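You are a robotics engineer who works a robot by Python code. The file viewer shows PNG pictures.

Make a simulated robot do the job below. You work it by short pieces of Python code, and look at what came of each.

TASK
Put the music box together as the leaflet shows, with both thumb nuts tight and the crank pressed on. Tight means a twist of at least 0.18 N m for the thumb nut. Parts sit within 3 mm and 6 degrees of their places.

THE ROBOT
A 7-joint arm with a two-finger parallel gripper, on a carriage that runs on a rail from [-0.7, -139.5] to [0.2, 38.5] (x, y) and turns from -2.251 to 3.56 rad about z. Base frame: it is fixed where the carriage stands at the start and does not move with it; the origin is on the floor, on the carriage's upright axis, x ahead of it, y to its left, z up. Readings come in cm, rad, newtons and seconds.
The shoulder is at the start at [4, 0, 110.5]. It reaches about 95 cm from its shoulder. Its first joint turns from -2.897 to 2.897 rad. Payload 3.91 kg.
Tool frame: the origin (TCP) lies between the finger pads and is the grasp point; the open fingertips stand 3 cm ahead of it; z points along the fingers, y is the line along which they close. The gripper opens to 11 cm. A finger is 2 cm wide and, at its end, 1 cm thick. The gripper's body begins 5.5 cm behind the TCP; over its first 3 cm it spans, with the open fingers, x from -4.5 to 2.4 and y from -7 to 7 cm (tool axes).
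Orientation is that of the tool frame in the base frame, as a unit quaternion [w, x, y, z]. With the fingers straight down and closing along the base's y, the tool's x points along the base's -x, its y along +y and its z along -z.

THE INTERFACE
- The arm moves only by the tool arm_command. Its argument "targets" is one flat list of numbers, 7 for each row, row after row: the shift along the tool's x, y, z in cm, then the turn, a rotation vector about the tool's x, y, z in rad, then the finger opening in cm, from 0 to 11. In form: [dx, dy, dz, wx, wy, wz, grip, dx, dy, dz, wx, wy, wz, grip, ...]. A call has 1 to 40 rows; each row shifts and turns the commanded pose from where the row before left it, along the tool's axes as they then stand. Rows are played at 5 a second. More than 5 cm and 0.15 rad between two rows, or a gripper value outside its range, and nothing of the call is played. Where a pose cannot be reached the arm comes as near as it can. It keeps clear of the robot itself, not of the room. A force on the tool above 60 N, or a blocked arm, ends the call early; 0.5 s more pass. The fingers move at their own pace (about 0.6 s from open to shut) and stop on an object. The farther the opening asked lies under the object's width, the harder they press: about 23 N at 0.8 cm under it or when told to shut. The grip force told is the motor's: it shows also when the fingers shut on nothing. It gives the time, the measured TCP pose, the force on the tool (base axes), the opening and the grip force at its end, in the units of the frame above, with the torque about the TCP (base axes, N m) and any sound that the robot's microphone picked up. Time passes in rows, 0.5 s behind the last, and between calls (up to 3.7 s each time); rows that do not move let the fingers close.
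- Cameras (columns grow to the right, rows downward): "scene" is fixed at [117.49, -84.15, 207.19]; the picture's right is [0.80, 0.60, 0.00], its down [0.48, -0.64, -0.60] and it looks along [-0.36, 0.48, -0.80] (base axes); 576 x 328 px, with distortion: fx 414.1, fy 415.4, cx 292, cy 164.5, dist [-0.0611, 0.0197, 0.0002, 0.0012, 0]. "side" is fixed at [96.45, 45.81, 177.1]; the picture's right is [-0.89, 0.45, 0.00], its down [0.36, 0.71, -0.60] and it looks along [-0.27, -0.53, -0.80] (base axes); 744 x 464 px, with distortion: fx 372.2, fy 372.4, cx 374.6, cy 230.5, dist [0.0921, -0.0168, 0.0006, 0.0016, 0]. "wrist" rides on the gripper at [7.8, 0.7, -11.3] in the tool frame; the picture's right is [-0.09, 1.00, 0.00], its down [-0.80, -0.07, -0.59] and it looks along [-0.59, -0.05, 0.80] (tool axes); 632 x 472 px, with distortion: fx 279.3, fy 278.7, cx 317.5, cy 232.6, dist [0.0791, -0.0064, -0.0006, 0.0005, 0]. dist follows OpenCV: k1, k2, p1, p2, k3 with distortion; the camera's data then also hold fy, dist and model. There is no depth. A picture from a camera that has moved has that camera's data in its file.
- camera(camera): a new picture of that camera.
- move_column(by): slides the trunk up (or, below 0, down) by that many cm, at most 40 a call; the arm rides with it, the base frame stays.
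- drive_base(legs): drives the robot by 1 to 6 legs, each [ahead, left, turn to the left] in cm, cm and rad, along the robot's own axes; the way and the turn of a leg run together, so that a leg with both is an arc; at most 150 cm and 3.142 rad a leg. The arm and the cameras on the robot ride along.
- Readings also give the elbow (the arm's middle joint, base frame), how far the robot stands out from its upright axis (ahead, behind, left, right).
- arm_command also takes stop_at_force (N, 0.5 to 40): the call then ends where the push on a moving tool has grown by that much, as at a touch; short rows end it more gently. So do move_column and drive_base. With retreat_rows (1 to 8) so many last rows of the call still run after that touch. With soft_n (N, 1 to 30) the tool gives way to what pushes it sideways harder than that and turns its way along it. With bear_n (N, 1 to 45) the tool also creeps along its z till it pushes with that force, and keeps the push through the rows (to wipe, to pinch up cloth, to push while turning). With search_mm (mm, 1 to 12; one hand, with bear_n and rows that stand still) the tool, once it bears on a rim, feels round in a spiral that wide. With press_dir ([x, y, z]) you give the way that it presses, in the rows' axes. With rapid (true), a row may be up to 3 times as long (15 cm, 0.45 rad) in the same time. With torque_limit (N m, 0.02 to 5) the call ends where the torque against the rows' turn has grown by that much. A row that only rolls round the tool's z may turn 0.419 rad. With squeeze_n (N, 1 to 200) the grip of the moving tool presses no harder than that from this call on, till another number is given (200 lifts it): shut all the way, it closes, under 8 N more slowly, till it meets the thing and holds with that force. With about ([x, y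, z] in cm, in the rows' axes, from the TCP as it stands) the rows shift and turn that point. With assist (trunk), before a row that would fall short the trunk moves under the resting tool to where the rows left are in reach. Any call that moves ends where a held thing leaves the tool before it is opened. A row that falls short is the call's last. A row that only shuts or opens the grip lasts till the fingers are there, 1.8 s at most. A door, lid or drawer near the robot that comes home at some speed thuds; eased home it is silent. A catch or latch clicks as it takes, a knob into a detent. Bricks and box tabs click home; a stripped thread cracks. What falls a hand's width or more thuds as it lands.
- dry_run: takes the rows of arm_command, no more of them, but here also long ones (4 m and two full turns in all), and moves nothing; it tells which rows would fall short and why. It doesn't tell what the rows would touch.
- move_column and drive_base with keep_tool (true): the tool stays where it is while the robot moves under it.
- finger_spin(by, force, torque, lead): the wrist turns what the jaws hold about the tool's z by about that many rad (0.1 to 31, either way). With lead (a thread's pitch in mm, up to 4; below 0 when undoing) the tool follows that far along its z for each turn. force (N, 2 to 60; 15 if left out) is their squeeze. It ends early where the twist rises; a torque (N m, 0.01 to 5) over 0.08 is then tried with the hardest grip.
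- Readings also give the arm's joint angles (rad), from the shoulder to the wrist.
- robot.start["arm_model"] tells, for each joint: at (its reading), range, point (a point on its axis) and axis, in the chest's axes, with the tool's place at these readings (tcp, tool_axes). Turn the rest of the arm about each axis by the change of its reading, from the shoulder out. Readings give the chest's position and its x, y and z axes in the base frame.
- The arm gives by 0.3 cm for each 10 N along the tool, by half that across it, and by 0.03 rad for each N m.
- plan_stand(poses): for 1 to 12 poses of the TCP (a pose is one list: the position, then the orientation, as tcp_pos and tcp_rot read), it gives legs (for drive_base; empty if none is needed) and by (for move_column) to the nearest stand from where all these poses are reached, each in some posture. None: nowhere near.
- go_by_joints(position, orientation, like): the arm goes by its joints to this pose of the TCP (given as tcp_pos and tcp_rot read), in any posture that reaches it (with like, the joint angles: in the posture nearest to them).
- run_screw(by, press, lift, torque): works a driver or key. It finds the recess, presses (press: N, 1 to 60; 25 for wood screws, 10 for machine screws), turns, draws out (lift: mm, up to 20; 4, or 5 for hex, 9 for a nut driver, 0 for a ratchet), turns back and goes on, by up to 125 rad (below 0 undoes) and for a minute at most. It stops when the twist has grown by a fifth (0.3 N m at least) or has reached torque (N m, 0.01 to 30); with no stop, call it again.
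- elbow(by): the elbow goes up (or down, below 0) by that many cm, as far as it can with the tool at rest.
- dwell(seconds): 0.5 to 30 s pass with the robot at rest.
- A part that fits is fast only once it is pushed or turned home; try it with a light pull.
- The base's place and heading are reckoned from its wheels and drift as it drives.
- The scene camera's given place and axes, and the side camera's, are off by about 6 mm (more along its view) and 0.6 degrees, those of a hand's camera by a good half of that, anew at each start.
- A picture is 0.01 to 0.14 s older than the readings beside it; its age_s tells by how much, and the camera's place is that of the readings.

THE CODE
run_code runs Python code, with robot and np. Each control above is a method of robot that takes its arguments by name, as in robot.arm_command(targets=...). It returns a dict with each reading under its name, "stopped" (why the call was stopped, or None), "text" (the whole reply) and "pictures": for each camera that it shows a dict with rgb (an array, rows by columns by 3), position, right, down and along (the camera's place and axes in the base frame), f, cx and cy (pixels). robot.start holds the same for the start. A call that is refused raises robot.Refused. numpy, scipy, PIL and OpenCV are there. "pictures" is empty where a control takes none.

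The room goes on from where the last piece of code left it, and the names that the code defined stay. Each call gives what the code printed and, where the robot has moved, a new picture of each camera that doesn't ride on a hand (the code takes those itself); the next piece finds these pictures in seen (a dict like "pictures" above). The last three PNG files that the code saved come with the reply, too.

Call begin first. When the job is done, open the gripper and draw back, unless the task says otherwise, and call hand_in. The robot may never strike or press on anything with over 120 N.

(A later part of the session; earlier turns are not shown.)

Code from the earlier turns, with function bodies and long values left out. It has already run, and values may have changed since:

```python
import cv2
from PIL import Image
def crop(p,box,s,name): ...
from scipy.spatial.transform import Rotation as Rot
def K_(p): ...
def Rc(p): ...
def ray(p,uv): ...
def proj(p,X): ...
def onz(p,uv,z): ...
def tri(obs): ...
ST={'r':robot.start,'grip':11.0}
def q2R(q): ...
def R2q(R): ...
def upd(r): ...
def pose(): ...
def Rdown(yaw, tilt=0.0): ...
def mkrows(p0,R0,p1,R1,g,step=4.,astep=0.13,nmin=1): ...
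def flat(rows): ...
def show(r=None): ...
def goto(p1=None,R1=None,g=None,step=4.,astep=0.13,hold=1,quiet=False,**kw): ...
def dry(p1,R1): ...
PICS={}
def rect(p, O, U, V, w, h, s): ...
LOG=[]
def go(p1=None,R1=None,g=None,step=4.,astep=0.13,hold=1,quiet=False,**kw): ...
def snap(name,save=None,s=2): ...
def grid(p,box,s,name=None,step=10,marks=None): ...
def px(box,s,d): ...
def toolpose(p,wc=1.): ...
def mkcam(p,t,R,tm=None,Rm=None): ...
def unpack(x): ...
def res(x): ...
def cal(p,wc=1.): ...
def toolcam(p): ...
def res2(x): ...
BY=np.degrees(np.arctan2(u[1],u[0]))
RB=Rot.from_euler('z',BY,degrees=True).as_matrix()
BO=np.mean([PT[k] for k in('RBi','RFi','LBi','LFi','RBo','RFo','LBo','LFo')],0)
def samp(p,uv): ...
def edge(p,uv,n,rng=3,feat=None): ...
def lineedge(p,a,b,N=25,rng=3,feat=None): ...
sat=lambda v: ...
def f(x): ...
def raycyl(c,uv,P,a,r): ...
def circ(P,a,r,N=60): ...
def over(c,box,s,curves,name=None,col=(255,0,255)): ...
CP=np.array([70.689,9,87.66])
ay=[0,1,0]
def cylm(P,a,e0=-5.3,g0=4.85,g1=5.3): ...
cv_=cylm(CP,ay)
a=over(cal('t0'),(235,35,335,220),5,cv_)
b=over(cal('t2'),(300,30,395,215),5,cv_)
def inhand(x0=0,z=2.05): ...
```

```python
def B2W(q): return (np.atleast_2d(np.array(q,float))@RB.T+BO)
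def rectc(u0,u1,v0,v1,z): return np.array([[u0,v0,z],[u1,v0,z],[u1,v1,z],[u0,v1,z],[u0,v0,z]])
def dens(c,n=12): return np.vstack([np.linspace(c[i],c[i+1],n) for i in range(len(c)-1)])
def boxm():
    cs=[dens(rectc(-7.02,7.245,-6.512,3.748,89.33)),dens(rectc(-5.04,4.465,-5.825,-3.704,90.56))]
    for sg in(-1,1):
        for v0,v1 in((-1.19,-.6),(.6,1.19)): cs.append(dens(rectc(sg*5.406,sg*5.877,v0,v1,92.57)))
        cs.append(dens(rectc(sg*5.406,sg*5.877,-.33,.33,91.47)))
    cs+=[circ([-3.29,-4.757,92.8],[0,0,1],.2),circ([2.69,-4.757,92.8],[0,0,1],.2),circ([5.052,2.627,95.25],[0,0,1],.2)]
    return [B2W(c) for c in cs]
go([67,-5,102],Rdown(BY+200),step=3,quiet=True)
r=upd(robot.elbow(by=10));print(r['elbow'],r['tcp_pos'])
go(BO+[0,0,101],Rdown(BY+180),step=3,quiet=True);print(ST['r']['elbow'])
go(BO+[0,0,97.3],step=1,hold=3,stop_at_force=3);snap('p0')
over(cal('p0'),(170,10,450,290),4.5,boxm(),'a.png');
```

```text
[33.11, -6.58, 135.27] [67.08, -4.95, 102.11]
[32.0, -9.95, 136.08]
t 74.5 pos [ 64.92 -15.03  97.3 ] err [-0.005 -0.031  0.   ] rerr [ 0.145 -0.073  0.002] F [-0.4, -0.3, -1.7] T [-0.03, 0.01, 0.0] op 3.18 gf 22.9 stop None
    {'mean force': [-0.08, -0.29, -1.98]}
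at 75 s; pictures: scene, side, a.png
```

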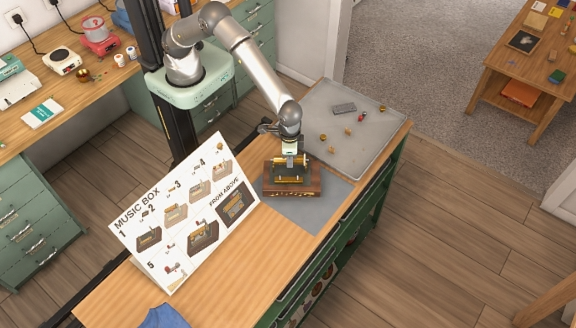

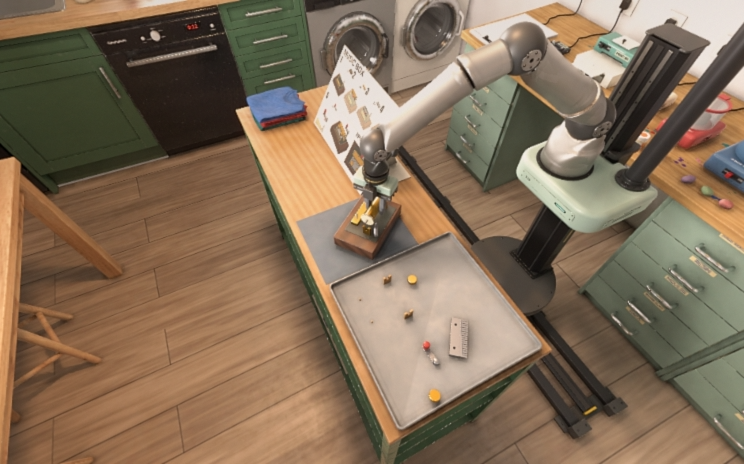

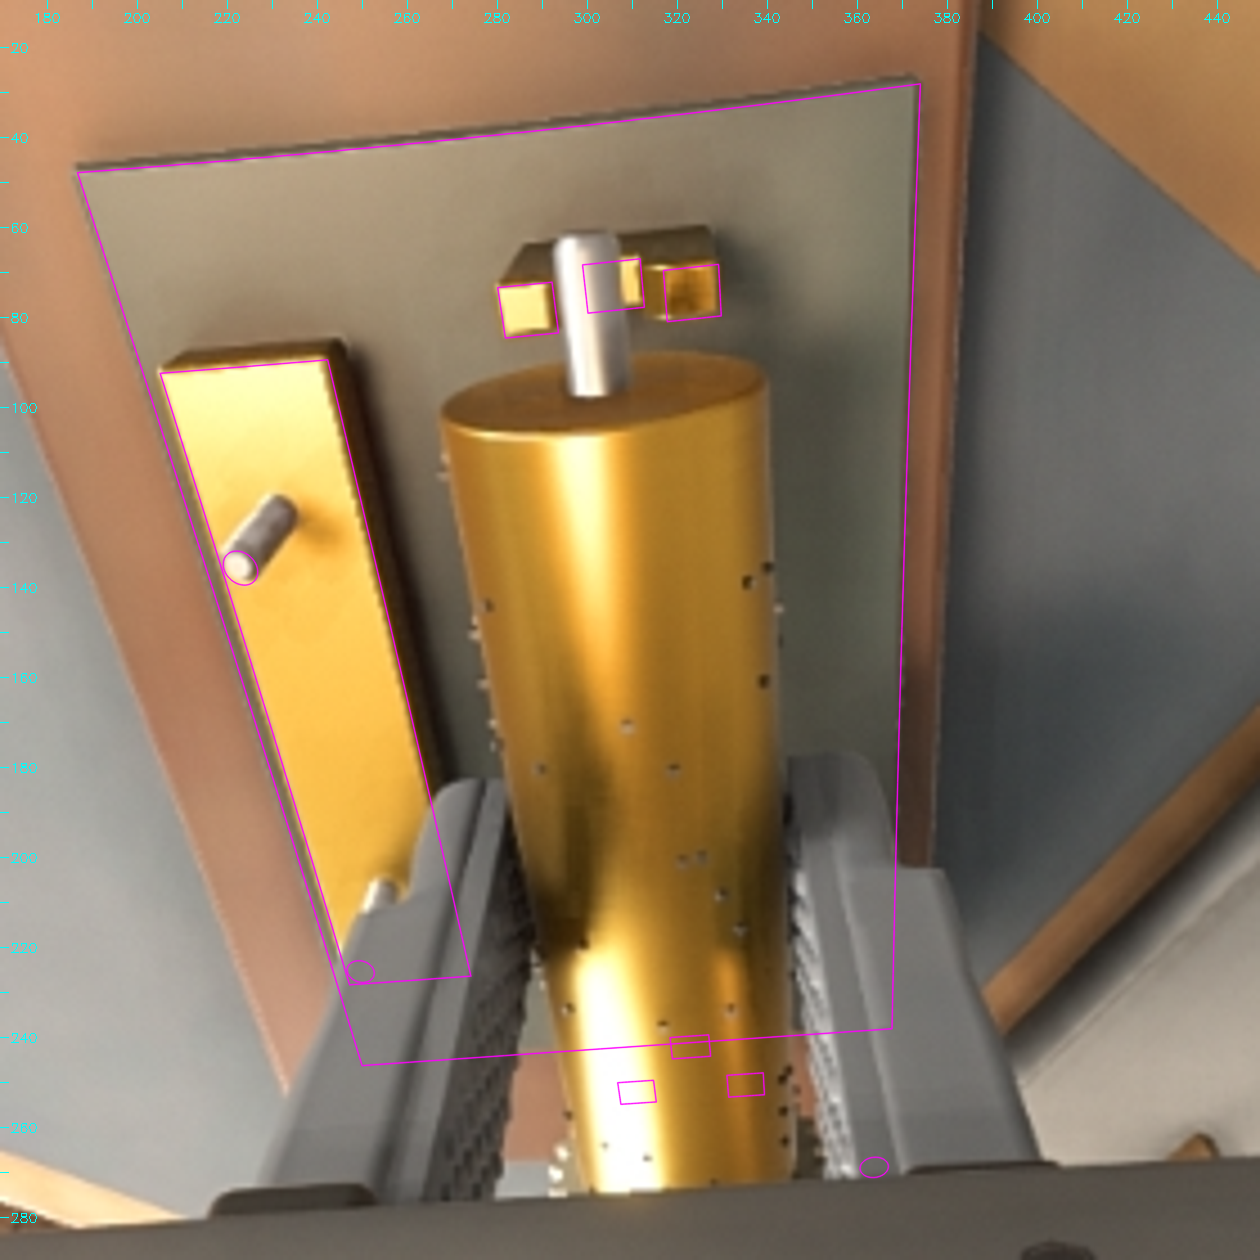

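```python
r=go(BO+[0,0,95.3],step=0.2,hold=0,stop_at_force=3);snap('p1')
if not r['stopped']:
    r=go(BO+[0,0,93.5],step=0.15,hold=0,stop_at_force=3)
snap('p2')
Image.fromarray(np.hstack([over(cal(n),(240,40,400,200),4.5,boxm()) for n in('p1','p2')])).save('a.png')
```

```text
t 76.9 pos [ 64.99 -14.89  95.31] err [0.065 0.109 0.01 ] rerr [ 0.145 -0.073  0.002] F [0.1, 0.6, -1.7] T [0.0, -0.02, -0.01] op 3.18 gf 22.6 stop None
t 80.1 pos [ 64.85 -15.07  93.86] err [-0.075 -0.071  0.36 ] rerr [ 0.     0.    -0.107] F [0.4, 0.5, 0.1] T [-0.04, 0.03, 0.01] op 3.18 gf 22.7 stop stopped in row 12: the force on the tool changed by as much as was asked; the commanded pose now lies on the row's line, as far along as the tool got
    {'stopped in row 12': "the force on the tool changed by as much as was asked; the commanded pose now lies on the row's line, as far along as the tool got"}
at 80 s; pictures: scene, side, a.png
```

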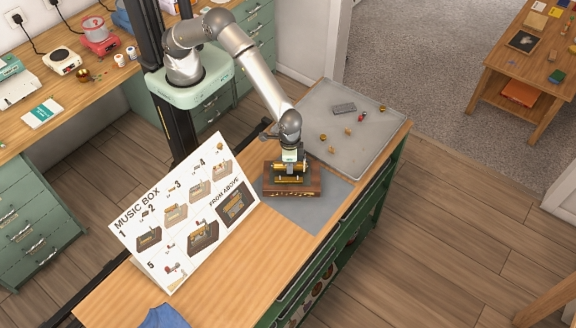

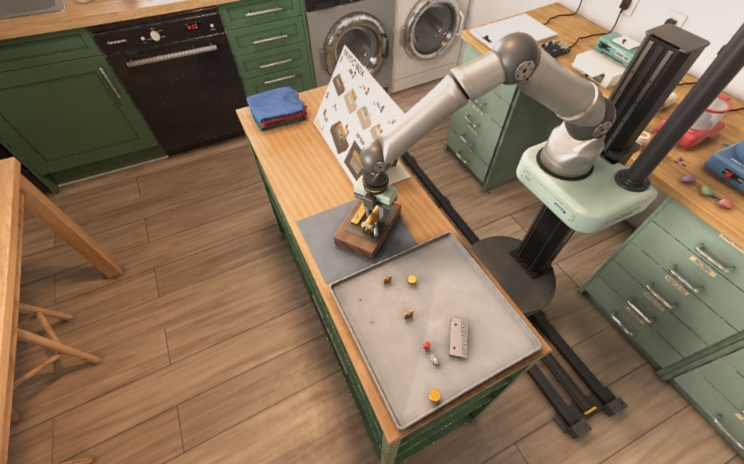

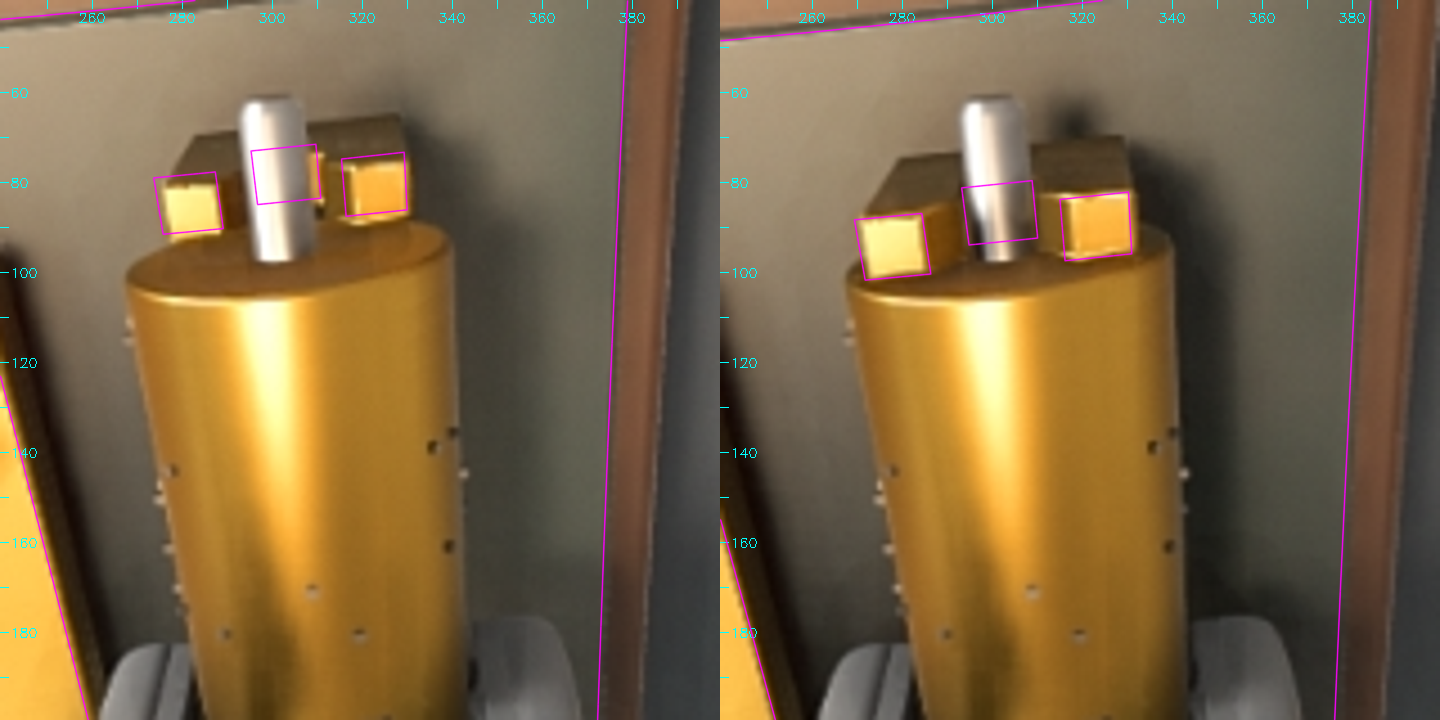

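```python
def go(p1=None,R1=None,g=None,step=4.,astep=0.13,hold=1,quiet=False,**kw):
    p0,R0=ST['cmd']
    p1=p0 if p1 is None else np.array(p1,float)
    if R1 is None:R1=R0
    if g is not None: ST['grip']=g
    rows=mkrows(p0,R0,p1,R1,ST['grip'],step,astep)+[[0,0,0,0,0,0,ST['grip']]]*hold
    bad=False
    while rows:
        r=upd(robot.arm_command(targets=flat(rows[:40]),**kw)); rows=rows[40:]
        if r['stopped'] or any('out of reach' in k for k in r): bad=True;break
    pm,Rm=pose()
    if bad and r['stopped'] and "row's line" in r['stopped'] and np.linalg.norm(p1-p0)>1e-6 and np.allclose(R0,R1):
        d=(p1-p0)/np.linalg.norm(p1-p0); ST['cmd']=(p0+d*((pm-p0)@d),R1)
    else: ST['cmd']=(pm,Rm) if bad else (p1,R1)
    e=pm-ST['cmd'][0]; ew=np.degrees(Rot.from_matrix(Rm@R1.T).as_rotvec())
    if not bad: LOG.append((p1,R1,pm,Rm))
    if not quiet or bad:
        print('t',r['time_s'],'pos',pm,'err',e,'rerr',ew,'F',r.get('mean force',r['force']),'T',r['wrist_torque'],'op',r['opening'],'gf',r['grip_force'],'stop',(r['stopped'] or '')[:200])
        ex={k:v for k,v in r.items() if k not in robot.start and k not in('text','pictures','mean force') and not k.startswith(('joints allow','stopped in'))}
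        if ex: print('   ',ex)
    return r
def up(dz,**kw): return go(ST['cmd'][0]+[0,0,dz],**kw)
ST['cmd']=(BO+[0,0,93.85],Rdown(BY+180))
up(-0.25,step=0.1,hold=3)
up(0.25,step=0.1,hold=2)
go(g=4.2,hold=4)
up(5,step=1,stop_at_force=5)
go(BO+[0,0,101],g=8,quiet=True);snap('p3')
go(BO+[0,0,101],Rdown(BY+90),g=11,hold=2);snap('p4')
cm=cylm(BO+[0,0,91.77],RB[:,0],-5.27,4.75,5.29)
over(cal('p3'),(190,10,450,290),4,boxm()+cm,'a.png');over(cal('p4'),(190,30,490,230),5,boxm()+cm,'b.png');
```

```text
t 81.3 pos [ 64.85 -15.07  93.86] err [-0.075 -0.071  0.26 ] rerr [ 0.036 -0.109 -0.107] F [-0.4, 0.33, 4.87] T [-0.03, -0.02, 0.12] op 3.18 gf 23.3 stop 
t 82.4 pos [ 64.91 -15.1   93.74] err [-0.015 -0.101 -0.11 ] rerr [ 0.145 -0.073 -0.107] F [-0.68, 0.62, 0.31] T [0.08, -0.01, -0.04] op 3.18 gf 23.4 stop 
t 84.2 pos [ 64.91 -15.1   93.74] err [-0.015 -0.101 -0.11 ] rerr [ 0.145 -0.073 -0.107] F [-0.25, 0.3, -0.16] T [0.02, 0.04, 0.02] op 4.19 gf 0.2 stop 
t 86.6 pos [ 64.97 -14.84  98.82] err [ 0.045  0.159 -0.03 ] rerr [ 0.072 -0.218 -0.107] F [0.2, 0.7, 0.4] T [0.02, 0.0, 0.0] op 4.19 gf 0.0 stop 
t 90.7 pos [ 64.94 -14.91 100.91] err [ 0.015  0.089 -0.09 ] rerr [0.    0.    0.042] F [0.11, -0.26, 0.25] T [0.03, 0.03, 0.02] op 11.01 gf 0.3 stop
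at 91 s; pictures: scene, side, a.png, b.png
```

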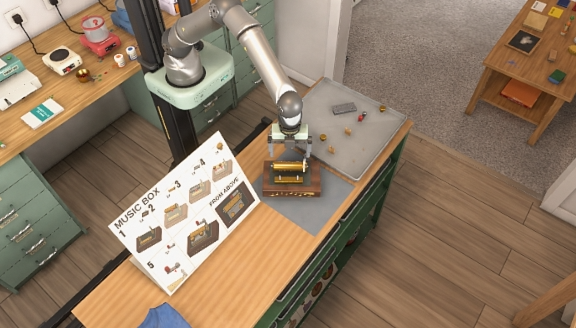

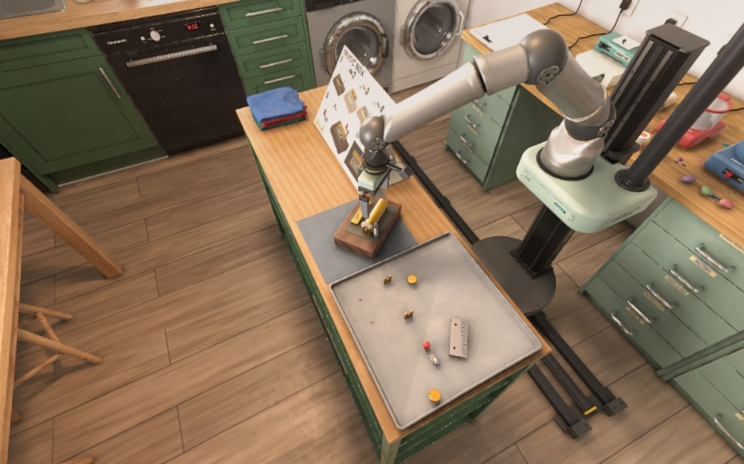

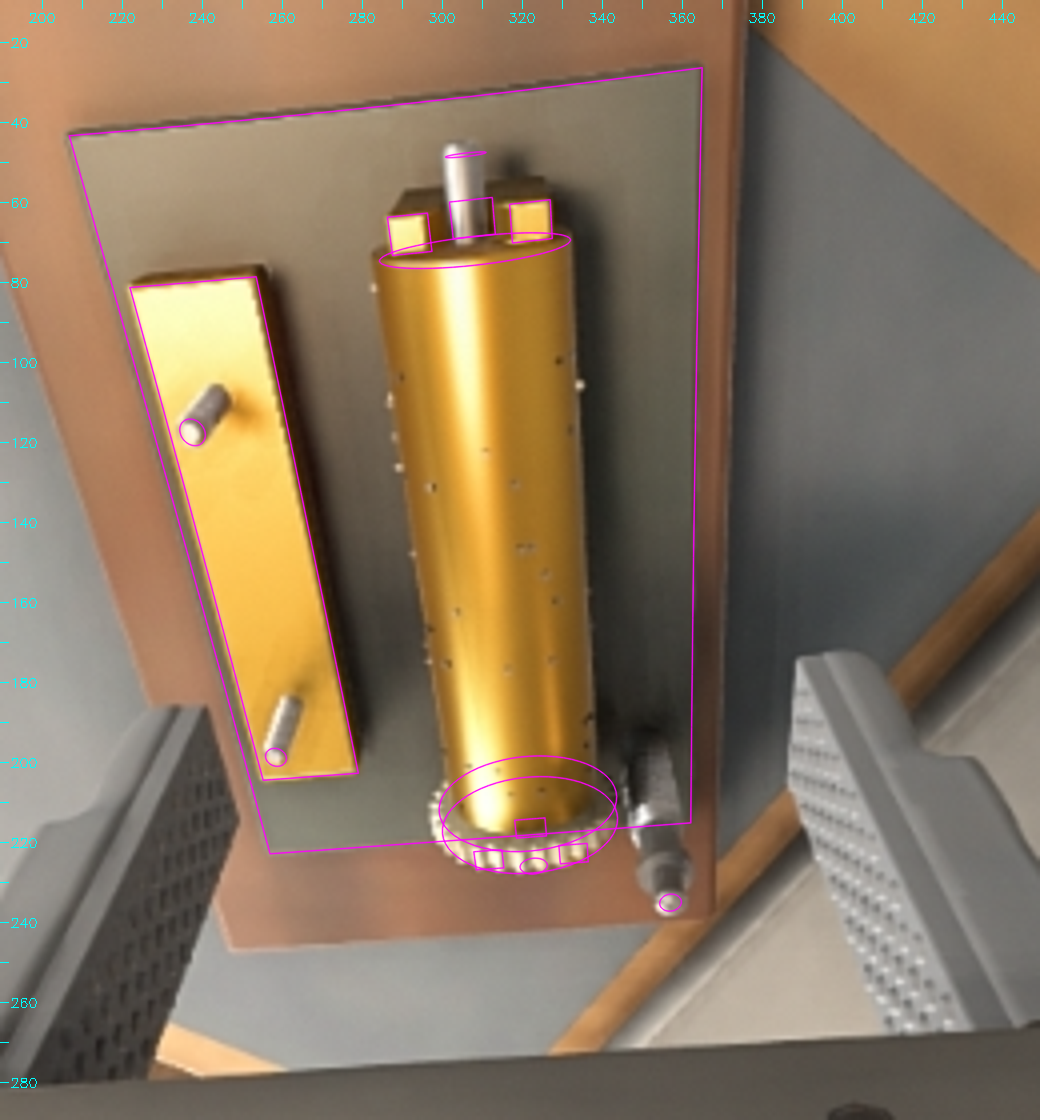

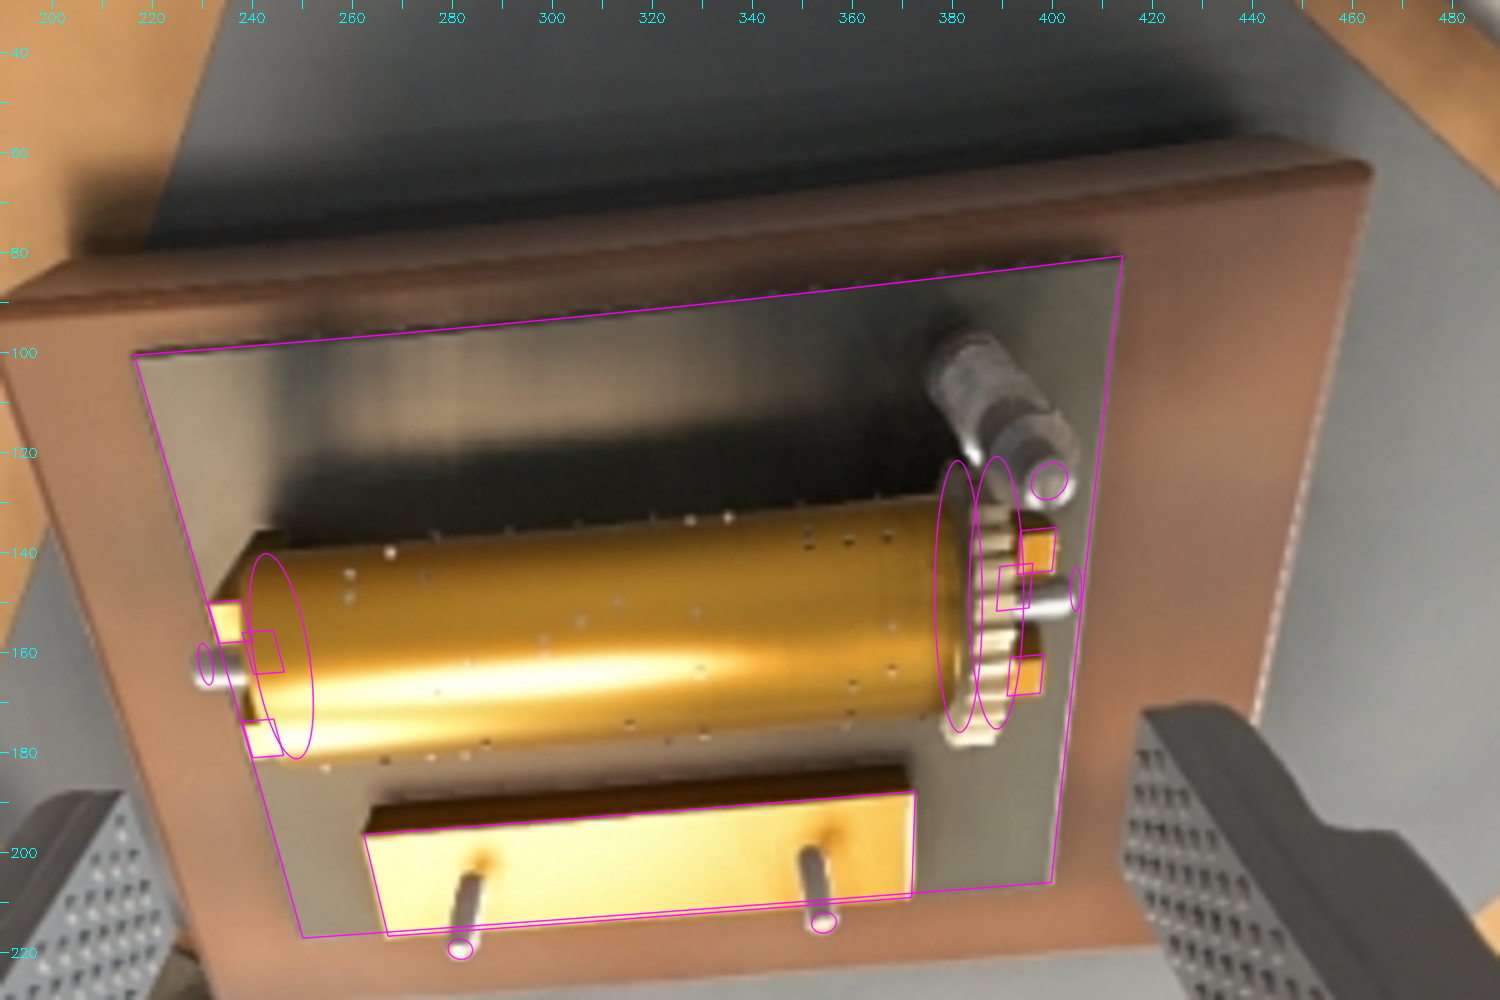

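```python
go([63,0,103],Rdown(150),quiet=True)
go([61.5,24,97],Rdown(150),hold=2);snap('k0')
go([61.5,24,97],Rdown(240),hold=2);snap('k1')
print(ST['r']['elbow'],ST['r']['joint angles'])
go([61.5,24,97],Rdown(150),quiet=True)
go([61.5,24,97],Rdown(65),hold=2);snap('k2')
print(ST['r']['elbow'],ST['r']['joint angles'])
for n,f in zip(('k0','k1','k2'),'abc'): grid(PICS[n],(190,30,450,250),5,f+'.png')
```

```text
t 94.0 pos [61.53 24.21 96.94] err [ 0.03  0.21 -0.06] rerr [ 0.051 -0.251  0.093] F [0.47, 0.45, -0.25] T [0.0, 0.0, -0.04] op 11.01 gf 0.2 stop 
t 97.1 pos [61.48 24.02 96.84] err [-0.02  0.02 -0.16] rerr [-0.141 -0.214  0.001] F [0.64, 0.51, 0.3] T [0.02, -0.02, 0.01] op 11.01 gf 0.2 stop 
[32.72, 7.57, 132.13] [-0.401, 0.871, 0.127, 1.23, -0.115, 1.045, -0.508]
t 102.9 pos [61.45 24.04 96.8 ] err [-0.05  0.04 -0.2 ] rerr [-0.158  0.035 -0.066] F [0.32, -0.21, -0.18] T [0.01, -0.01, -0.03] op 11.01 gf 0.1 stop 
[28.95, 16.14, 130.39] [-0.77, 0.935, -0.545, 1.23, 0.483, 1.103, 2.201]
at 103 s; pictures: scene, side, a.png, b.png, c.png
```

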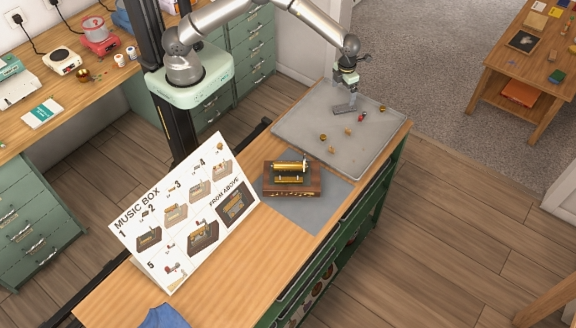

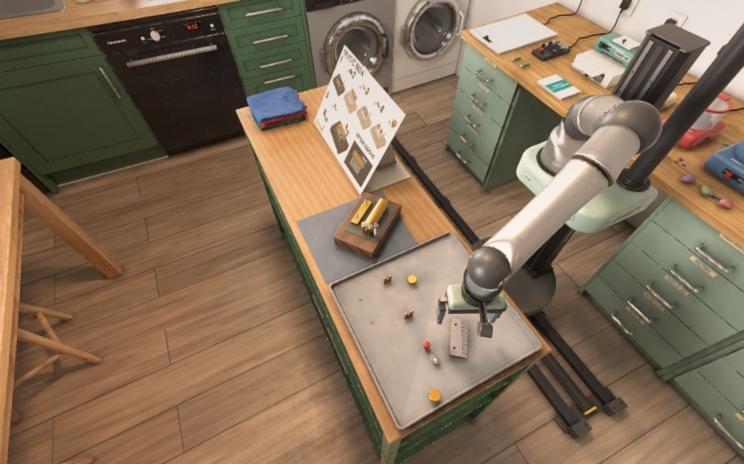

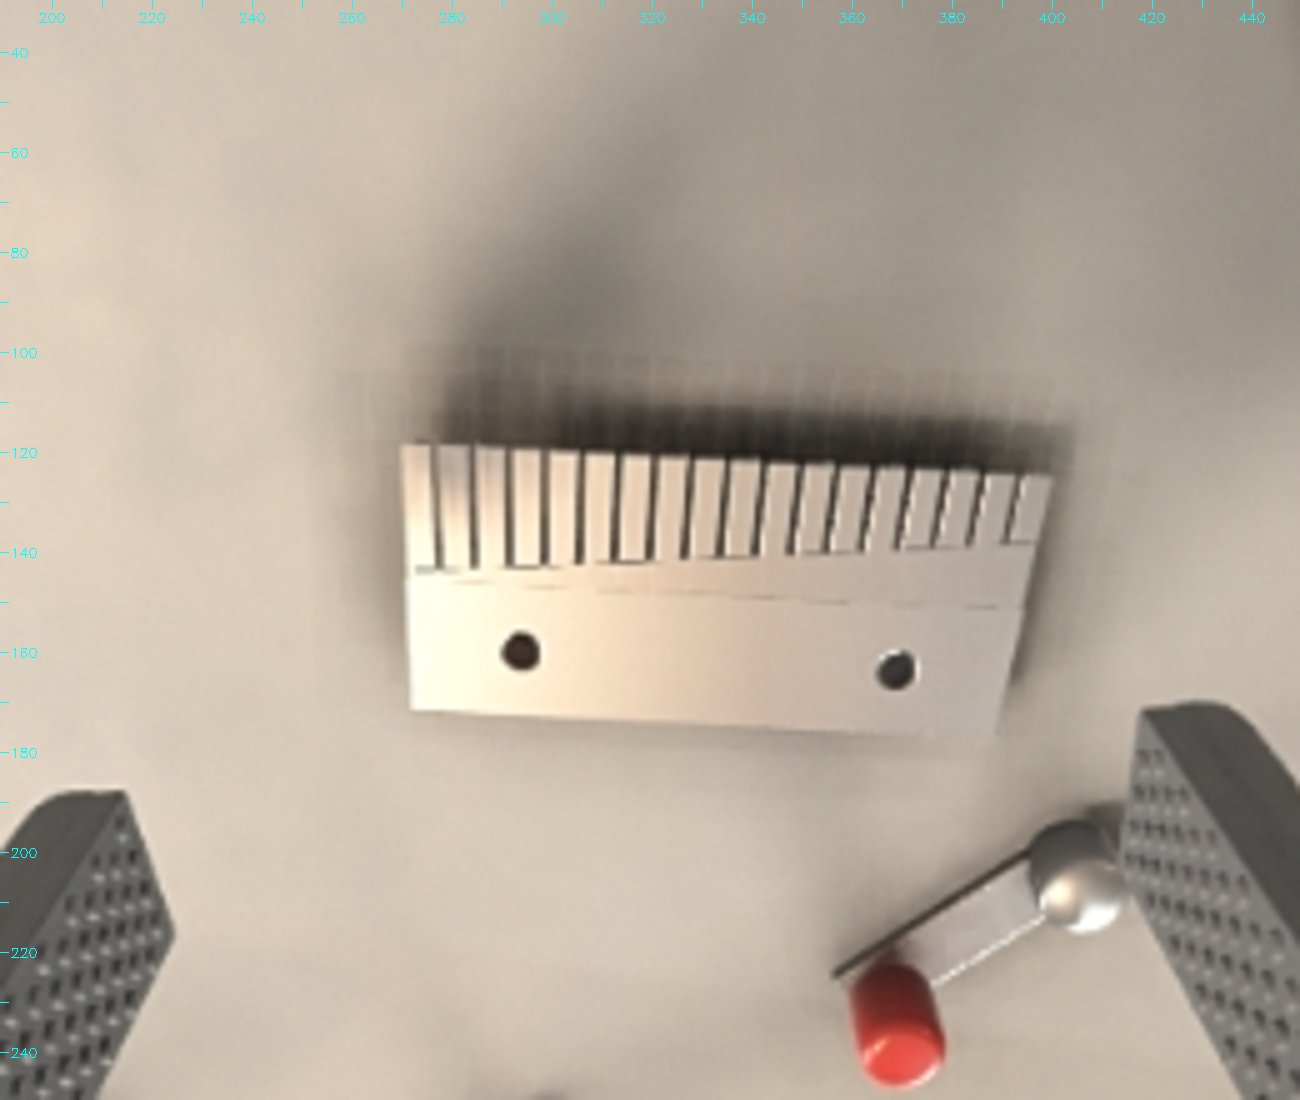

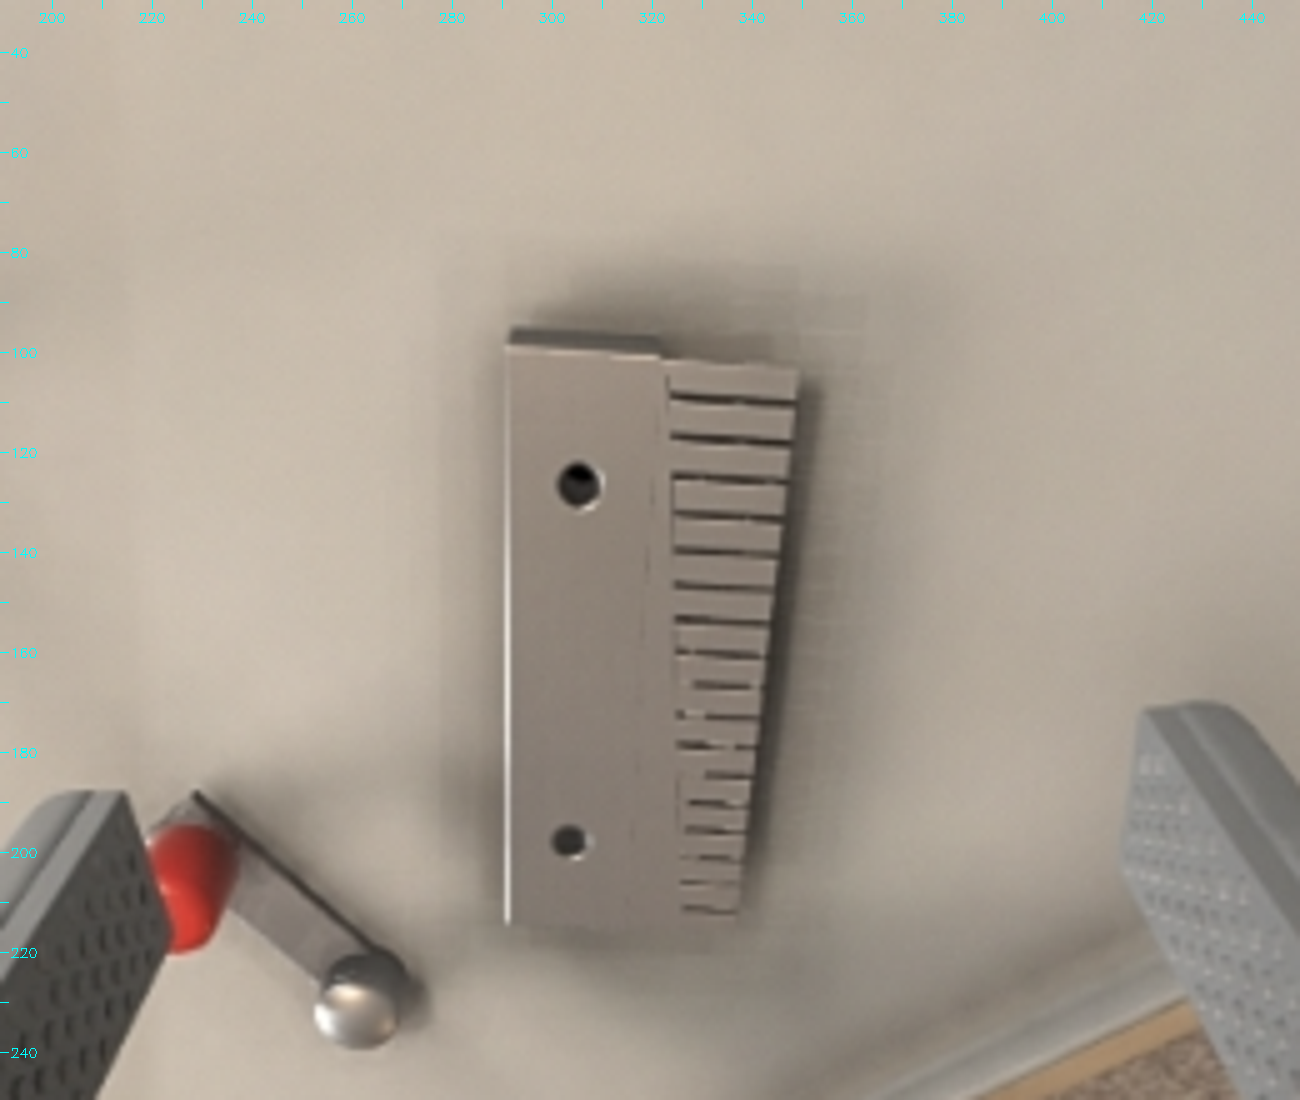

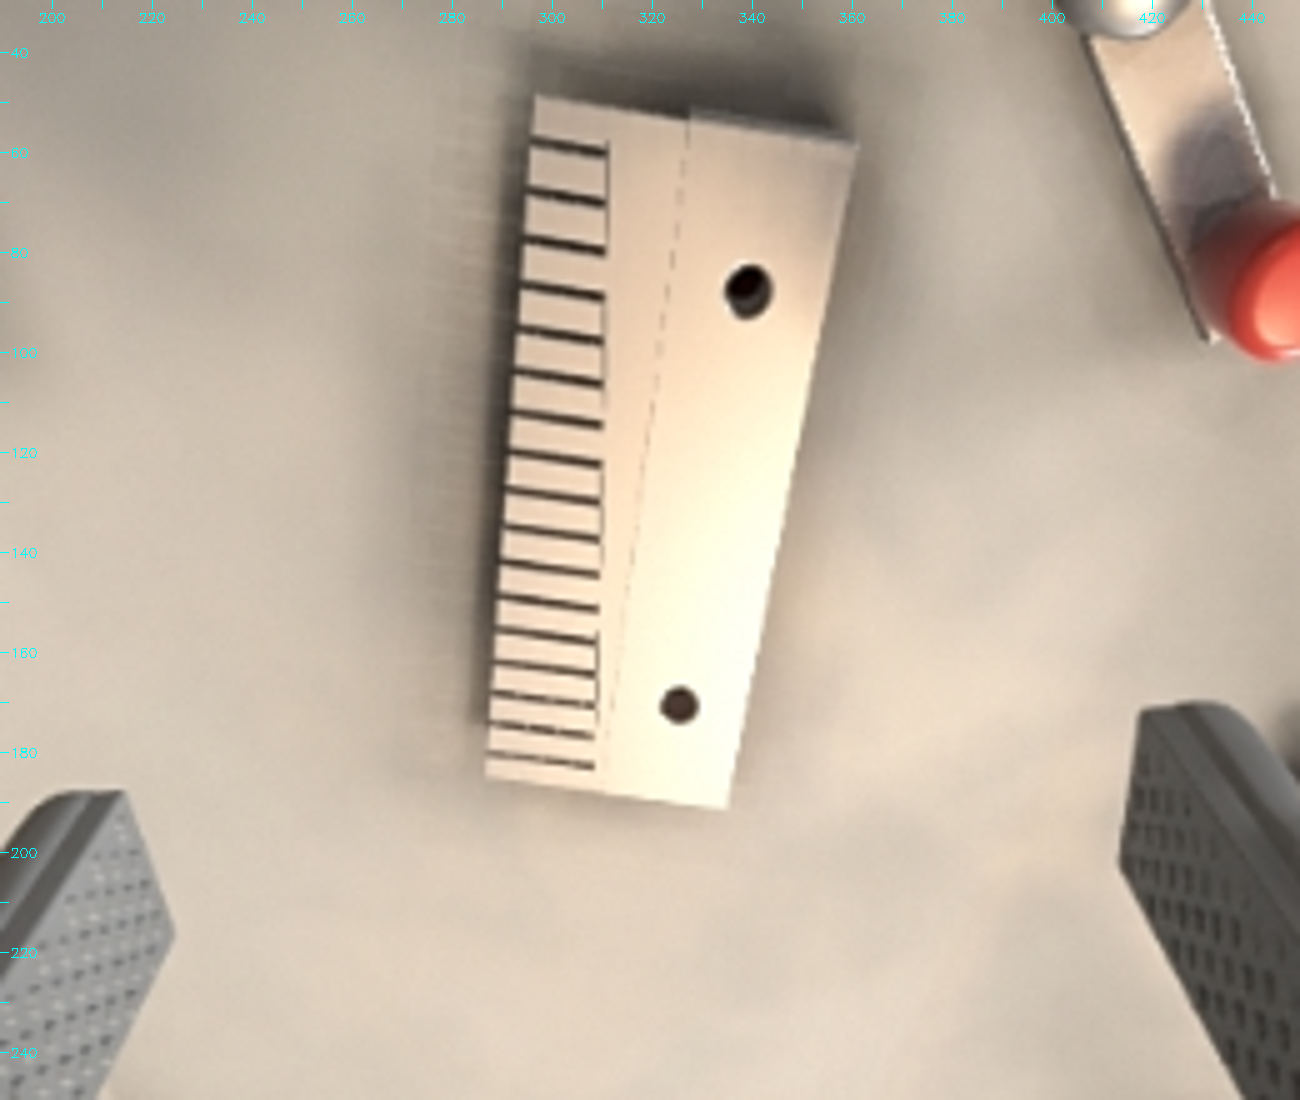

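```python
KO={'k0':px((190,30),5,dict(HL=(521,651),HR=(896,669),TL=(401,444),TR=(1052,475),FL=(411,709),FR=(994,736),hub=(1083,896),knob=(902,1055))),
'k1':px((190,30),5,dict(HL=(581,486),HR=(572,843),TL=(799,369),TR=(736,935),FL=(506,346),FR=(506,923),ML=(661,357),botL=(510,326),botM=(661,337),hub=(355,1014))),
'k2':px((190,30),5,dict(HL=(679,705),HR=(749,292),TL=(485,776),TR=(535,94),FL=(727,809),FR=(858,146),MR=(689,121)))}
KP={}
for k in('HL','HR','TL','TR','FL','FR','hub'):
    X,e=tri([(cal(n),KO[n][k]) for n in KO if k in KO[n]]);KP[k]=X;print(k,X,e)
u=KP['HR']-KP['HL']+KP['TR']-KP['TL']+KP['FR']-KP['FL'];KY=np.degrees(np.arctan2(u[1],u[0]));RK=Rot.from_euler('z',KY,degrees=True).as_matrix();KC=(KP['HL']+KP['HR'])/2
print(KY,KC)
for k in KP: print(k,RK.T@(KP[k]-KC))
def onplane(c,uv,P,n):
    o,d=ray(c,uv);return o+d*((P-o)@n)/(d@n)
for k in('FL','ML','botL','botM'):print(k,RK.T@(onplane(cal('k1'),KO['k1'][k],KP['FL'],RK[:,0])-KC))
# pegs on the tray floor
for ob in ([('t0',(394/2.4,216/2.4)),('t1',(692/2.4,579/2.4)),('t2',(1067/2.4,406/2.4))],): print(tri([(cal(n),uv) for n,uv in ob]))
```

```text
HL [61.172 22.155 86.674] [0.021 0.018 0.029]
HR [64.85  26.84  86.678] [0.03  0.023 0.043]
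TL [57.758 22.662 86.693] [0.016 0.009 0.009]
TR [63.542 30.075 86.692] [0.02  0.014 0.026]
FL [60.938 20.082 86.642] [0.027 0.03  0.041]
FR [66.823 27.553 86.6  ] [0.042 0.031 0.029]
hub [70.446 27.492 86.674] [0.008 0.008]
51.894970474044 [63.011 24.498 86.676]
HL [-2.978  0.002 -0.002]
HR [ 2.978 -0.002  0.002]
TL [-4.686  3.001  0.017]
TR [4.717 3.024 0.016]
FL [-4.754 -1.093 -0.034]
FR [ 4.757 -1.114 -0.076]
hub [ 6.944 -4.003 -0.002]
FL [-4.754 -1.062  0.043]
ML [-4.754  1.076  0.124]
botL [-4.754 -1.105 -1.232]
botM [-4.754  1.084 -1.131]
(array([79.538,  4.751, 86.247]), array([0.035, 0.034, 0.015]))
at 103 s; pictures: none, as the robot has not moved
```

```python
def combm(C,R):
    L=[dens(rectc(-4.755,4.755,-1.1,1.08,0)),dens(rectc(-4.7,4.7,1.08,3.01,0)),circ([-2.98,0,0],[0,0,1],.3),circ([2.98,0,0],[0,0,1],.3)]
    return [c@R.T+C for c in L]
G=KC+RK[:,1]*0.2
go([G[0],G[1],94],Rdown(KY+90),g=11,hold=2)
go([G[0],G[1],90.3],step=1,hold=2,stop_at_force=4);snap('k3')
over(cal('k3'),(190,90,450,280),5,combm(KC,RK),'a.png');
```

```text
t 105.6 pos [62.8  24.67 94.02] err [-0.054  0.049  0.02 ] rerr [-0.146 -0.071  0.438] F [0.09, 0.17, 0.08] T [0.0, -0.01, 0.0] op 11.01 gf 0.1 stop 
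t 107.6 pos [62.84 24.59 90.15] err [-0.014 -0.031 -0.15 ] rerr [-0.037 -0.108  0.185] F [-0.13, 0.1, -0.01] T [-0.02, 0.0, -0.02] op 11.01 gf 0.0 stop
at 108 s; pictures: scene, side, a.png
```

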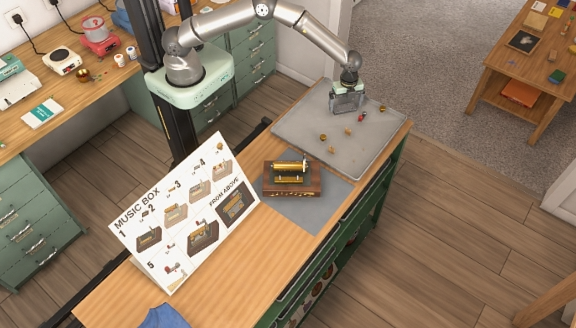

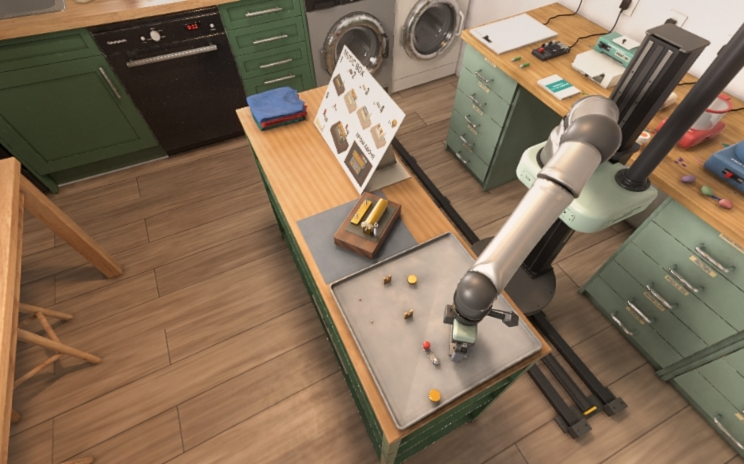

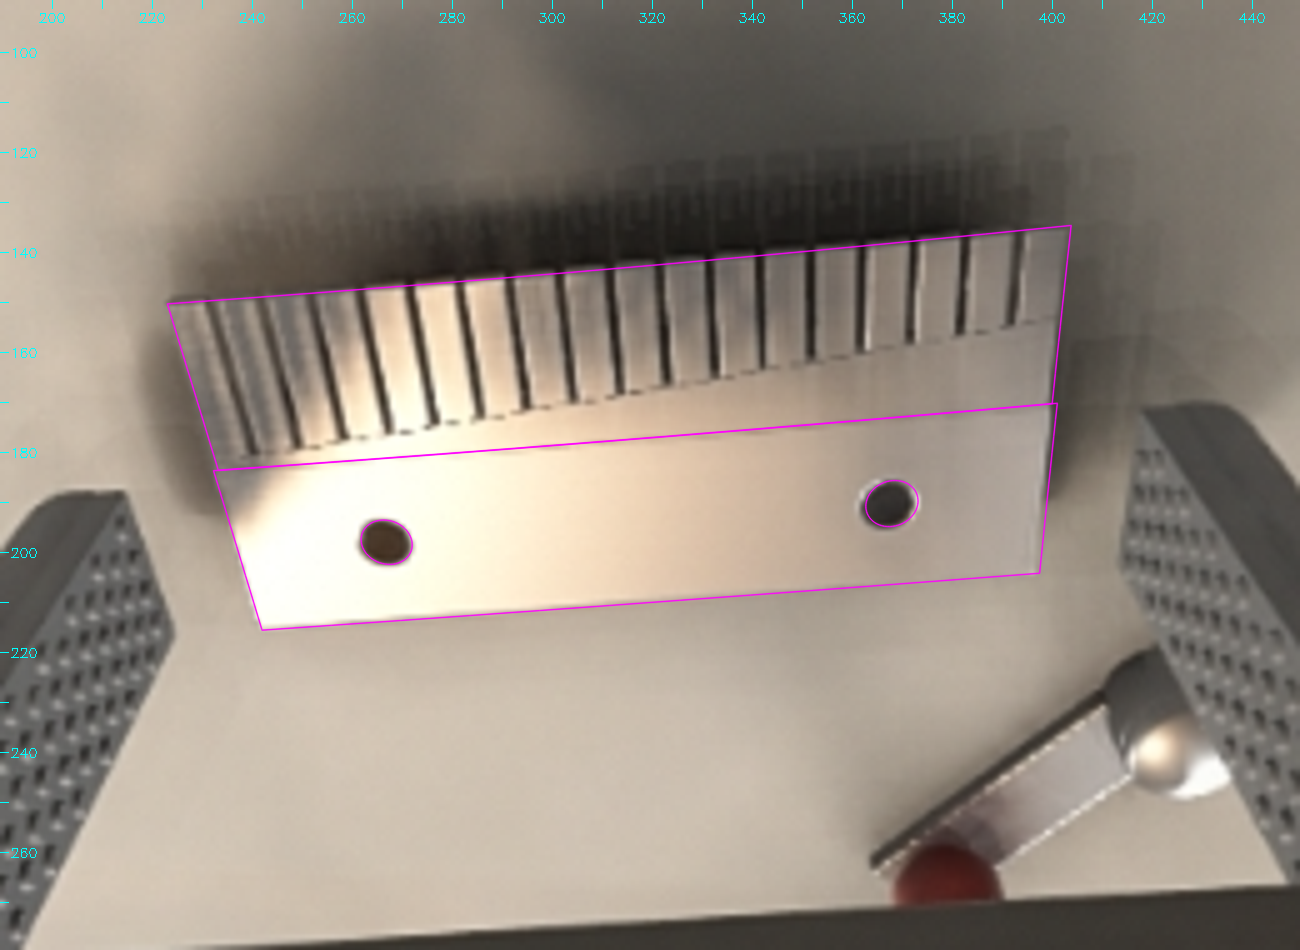

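```python
r=go([G[0],G[1],88.1],step=0.15,hold=0,stop_at_force=2.5)
zt=ST['cmd'][0][2];print(zt)
go([G[0],G[1],max(zt+0.2,88.6)],hold=1)
go(g=9.9,hold=2,quiet=True);go(g=8.3,hold=5);snap('k4');ZK=ST['cmd'][0][2]
up(1.5,step=0.5,quiet=True);go([G[0],G[1],102],step=2.5,hold=3);snap('k5')
# comb frame in tool: u=+y, v=+x, up=-z
RKt=np.array([[0,1,0],[1,0,0],[0,0,-1.]]).T
Kt=np.array([-0.2,0,ZK-KC[2]])
Image.fromarray(np.vstack([over(toolcam(n),(200,130,440,250),6,combm(Kt,RKt)) for n in('k4','k5')])).save('a.png')
```

```text
t 110.8 pos [62.75 24.56 88.45] err [-0.104 -0.061  0.   ] rerr [-0.037 -0.108  0.185] F [0.1, 0.3, -0.4] T [0.0, -0.01, 0.01] op 11.01 gf 0.0 stop stopped in row 14: the force on the tool changed by as much as was asked; the commanded pose now lies on the row's line, as far along as the tool got
88.45
t 111.3 pos [62.77 24.67 88.72] err [-0.084  0.049  0.07 ] rerr [-0.037 -0.108  0.185] F [0.1, -0.5, -0.5] T [0.04, -0.03, -0.02] op 11.01 gf 0.1 stop 
t 113.9 pos [62.77 24.67 88.71] err [-0.084  0.049  0.06 ] rerr [-0.037 -0.108  0.185] F [-0.22, -0.43, 0.1] T [0.04, -0.03, 0.02] op 9.57 gf 22.6 stop 
t 116.8 pos [ 62.68  24.68 102.08] err [-0.174  0.059  0.08 ] rerr [-0.037 -0.108  0.185] F [-0.18, 0.41, -1.82] T [0.04, 0.03, 0.0] op 9.57 gf 23.8 stop
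at 117 s; pictures: scene, side, a.png
```

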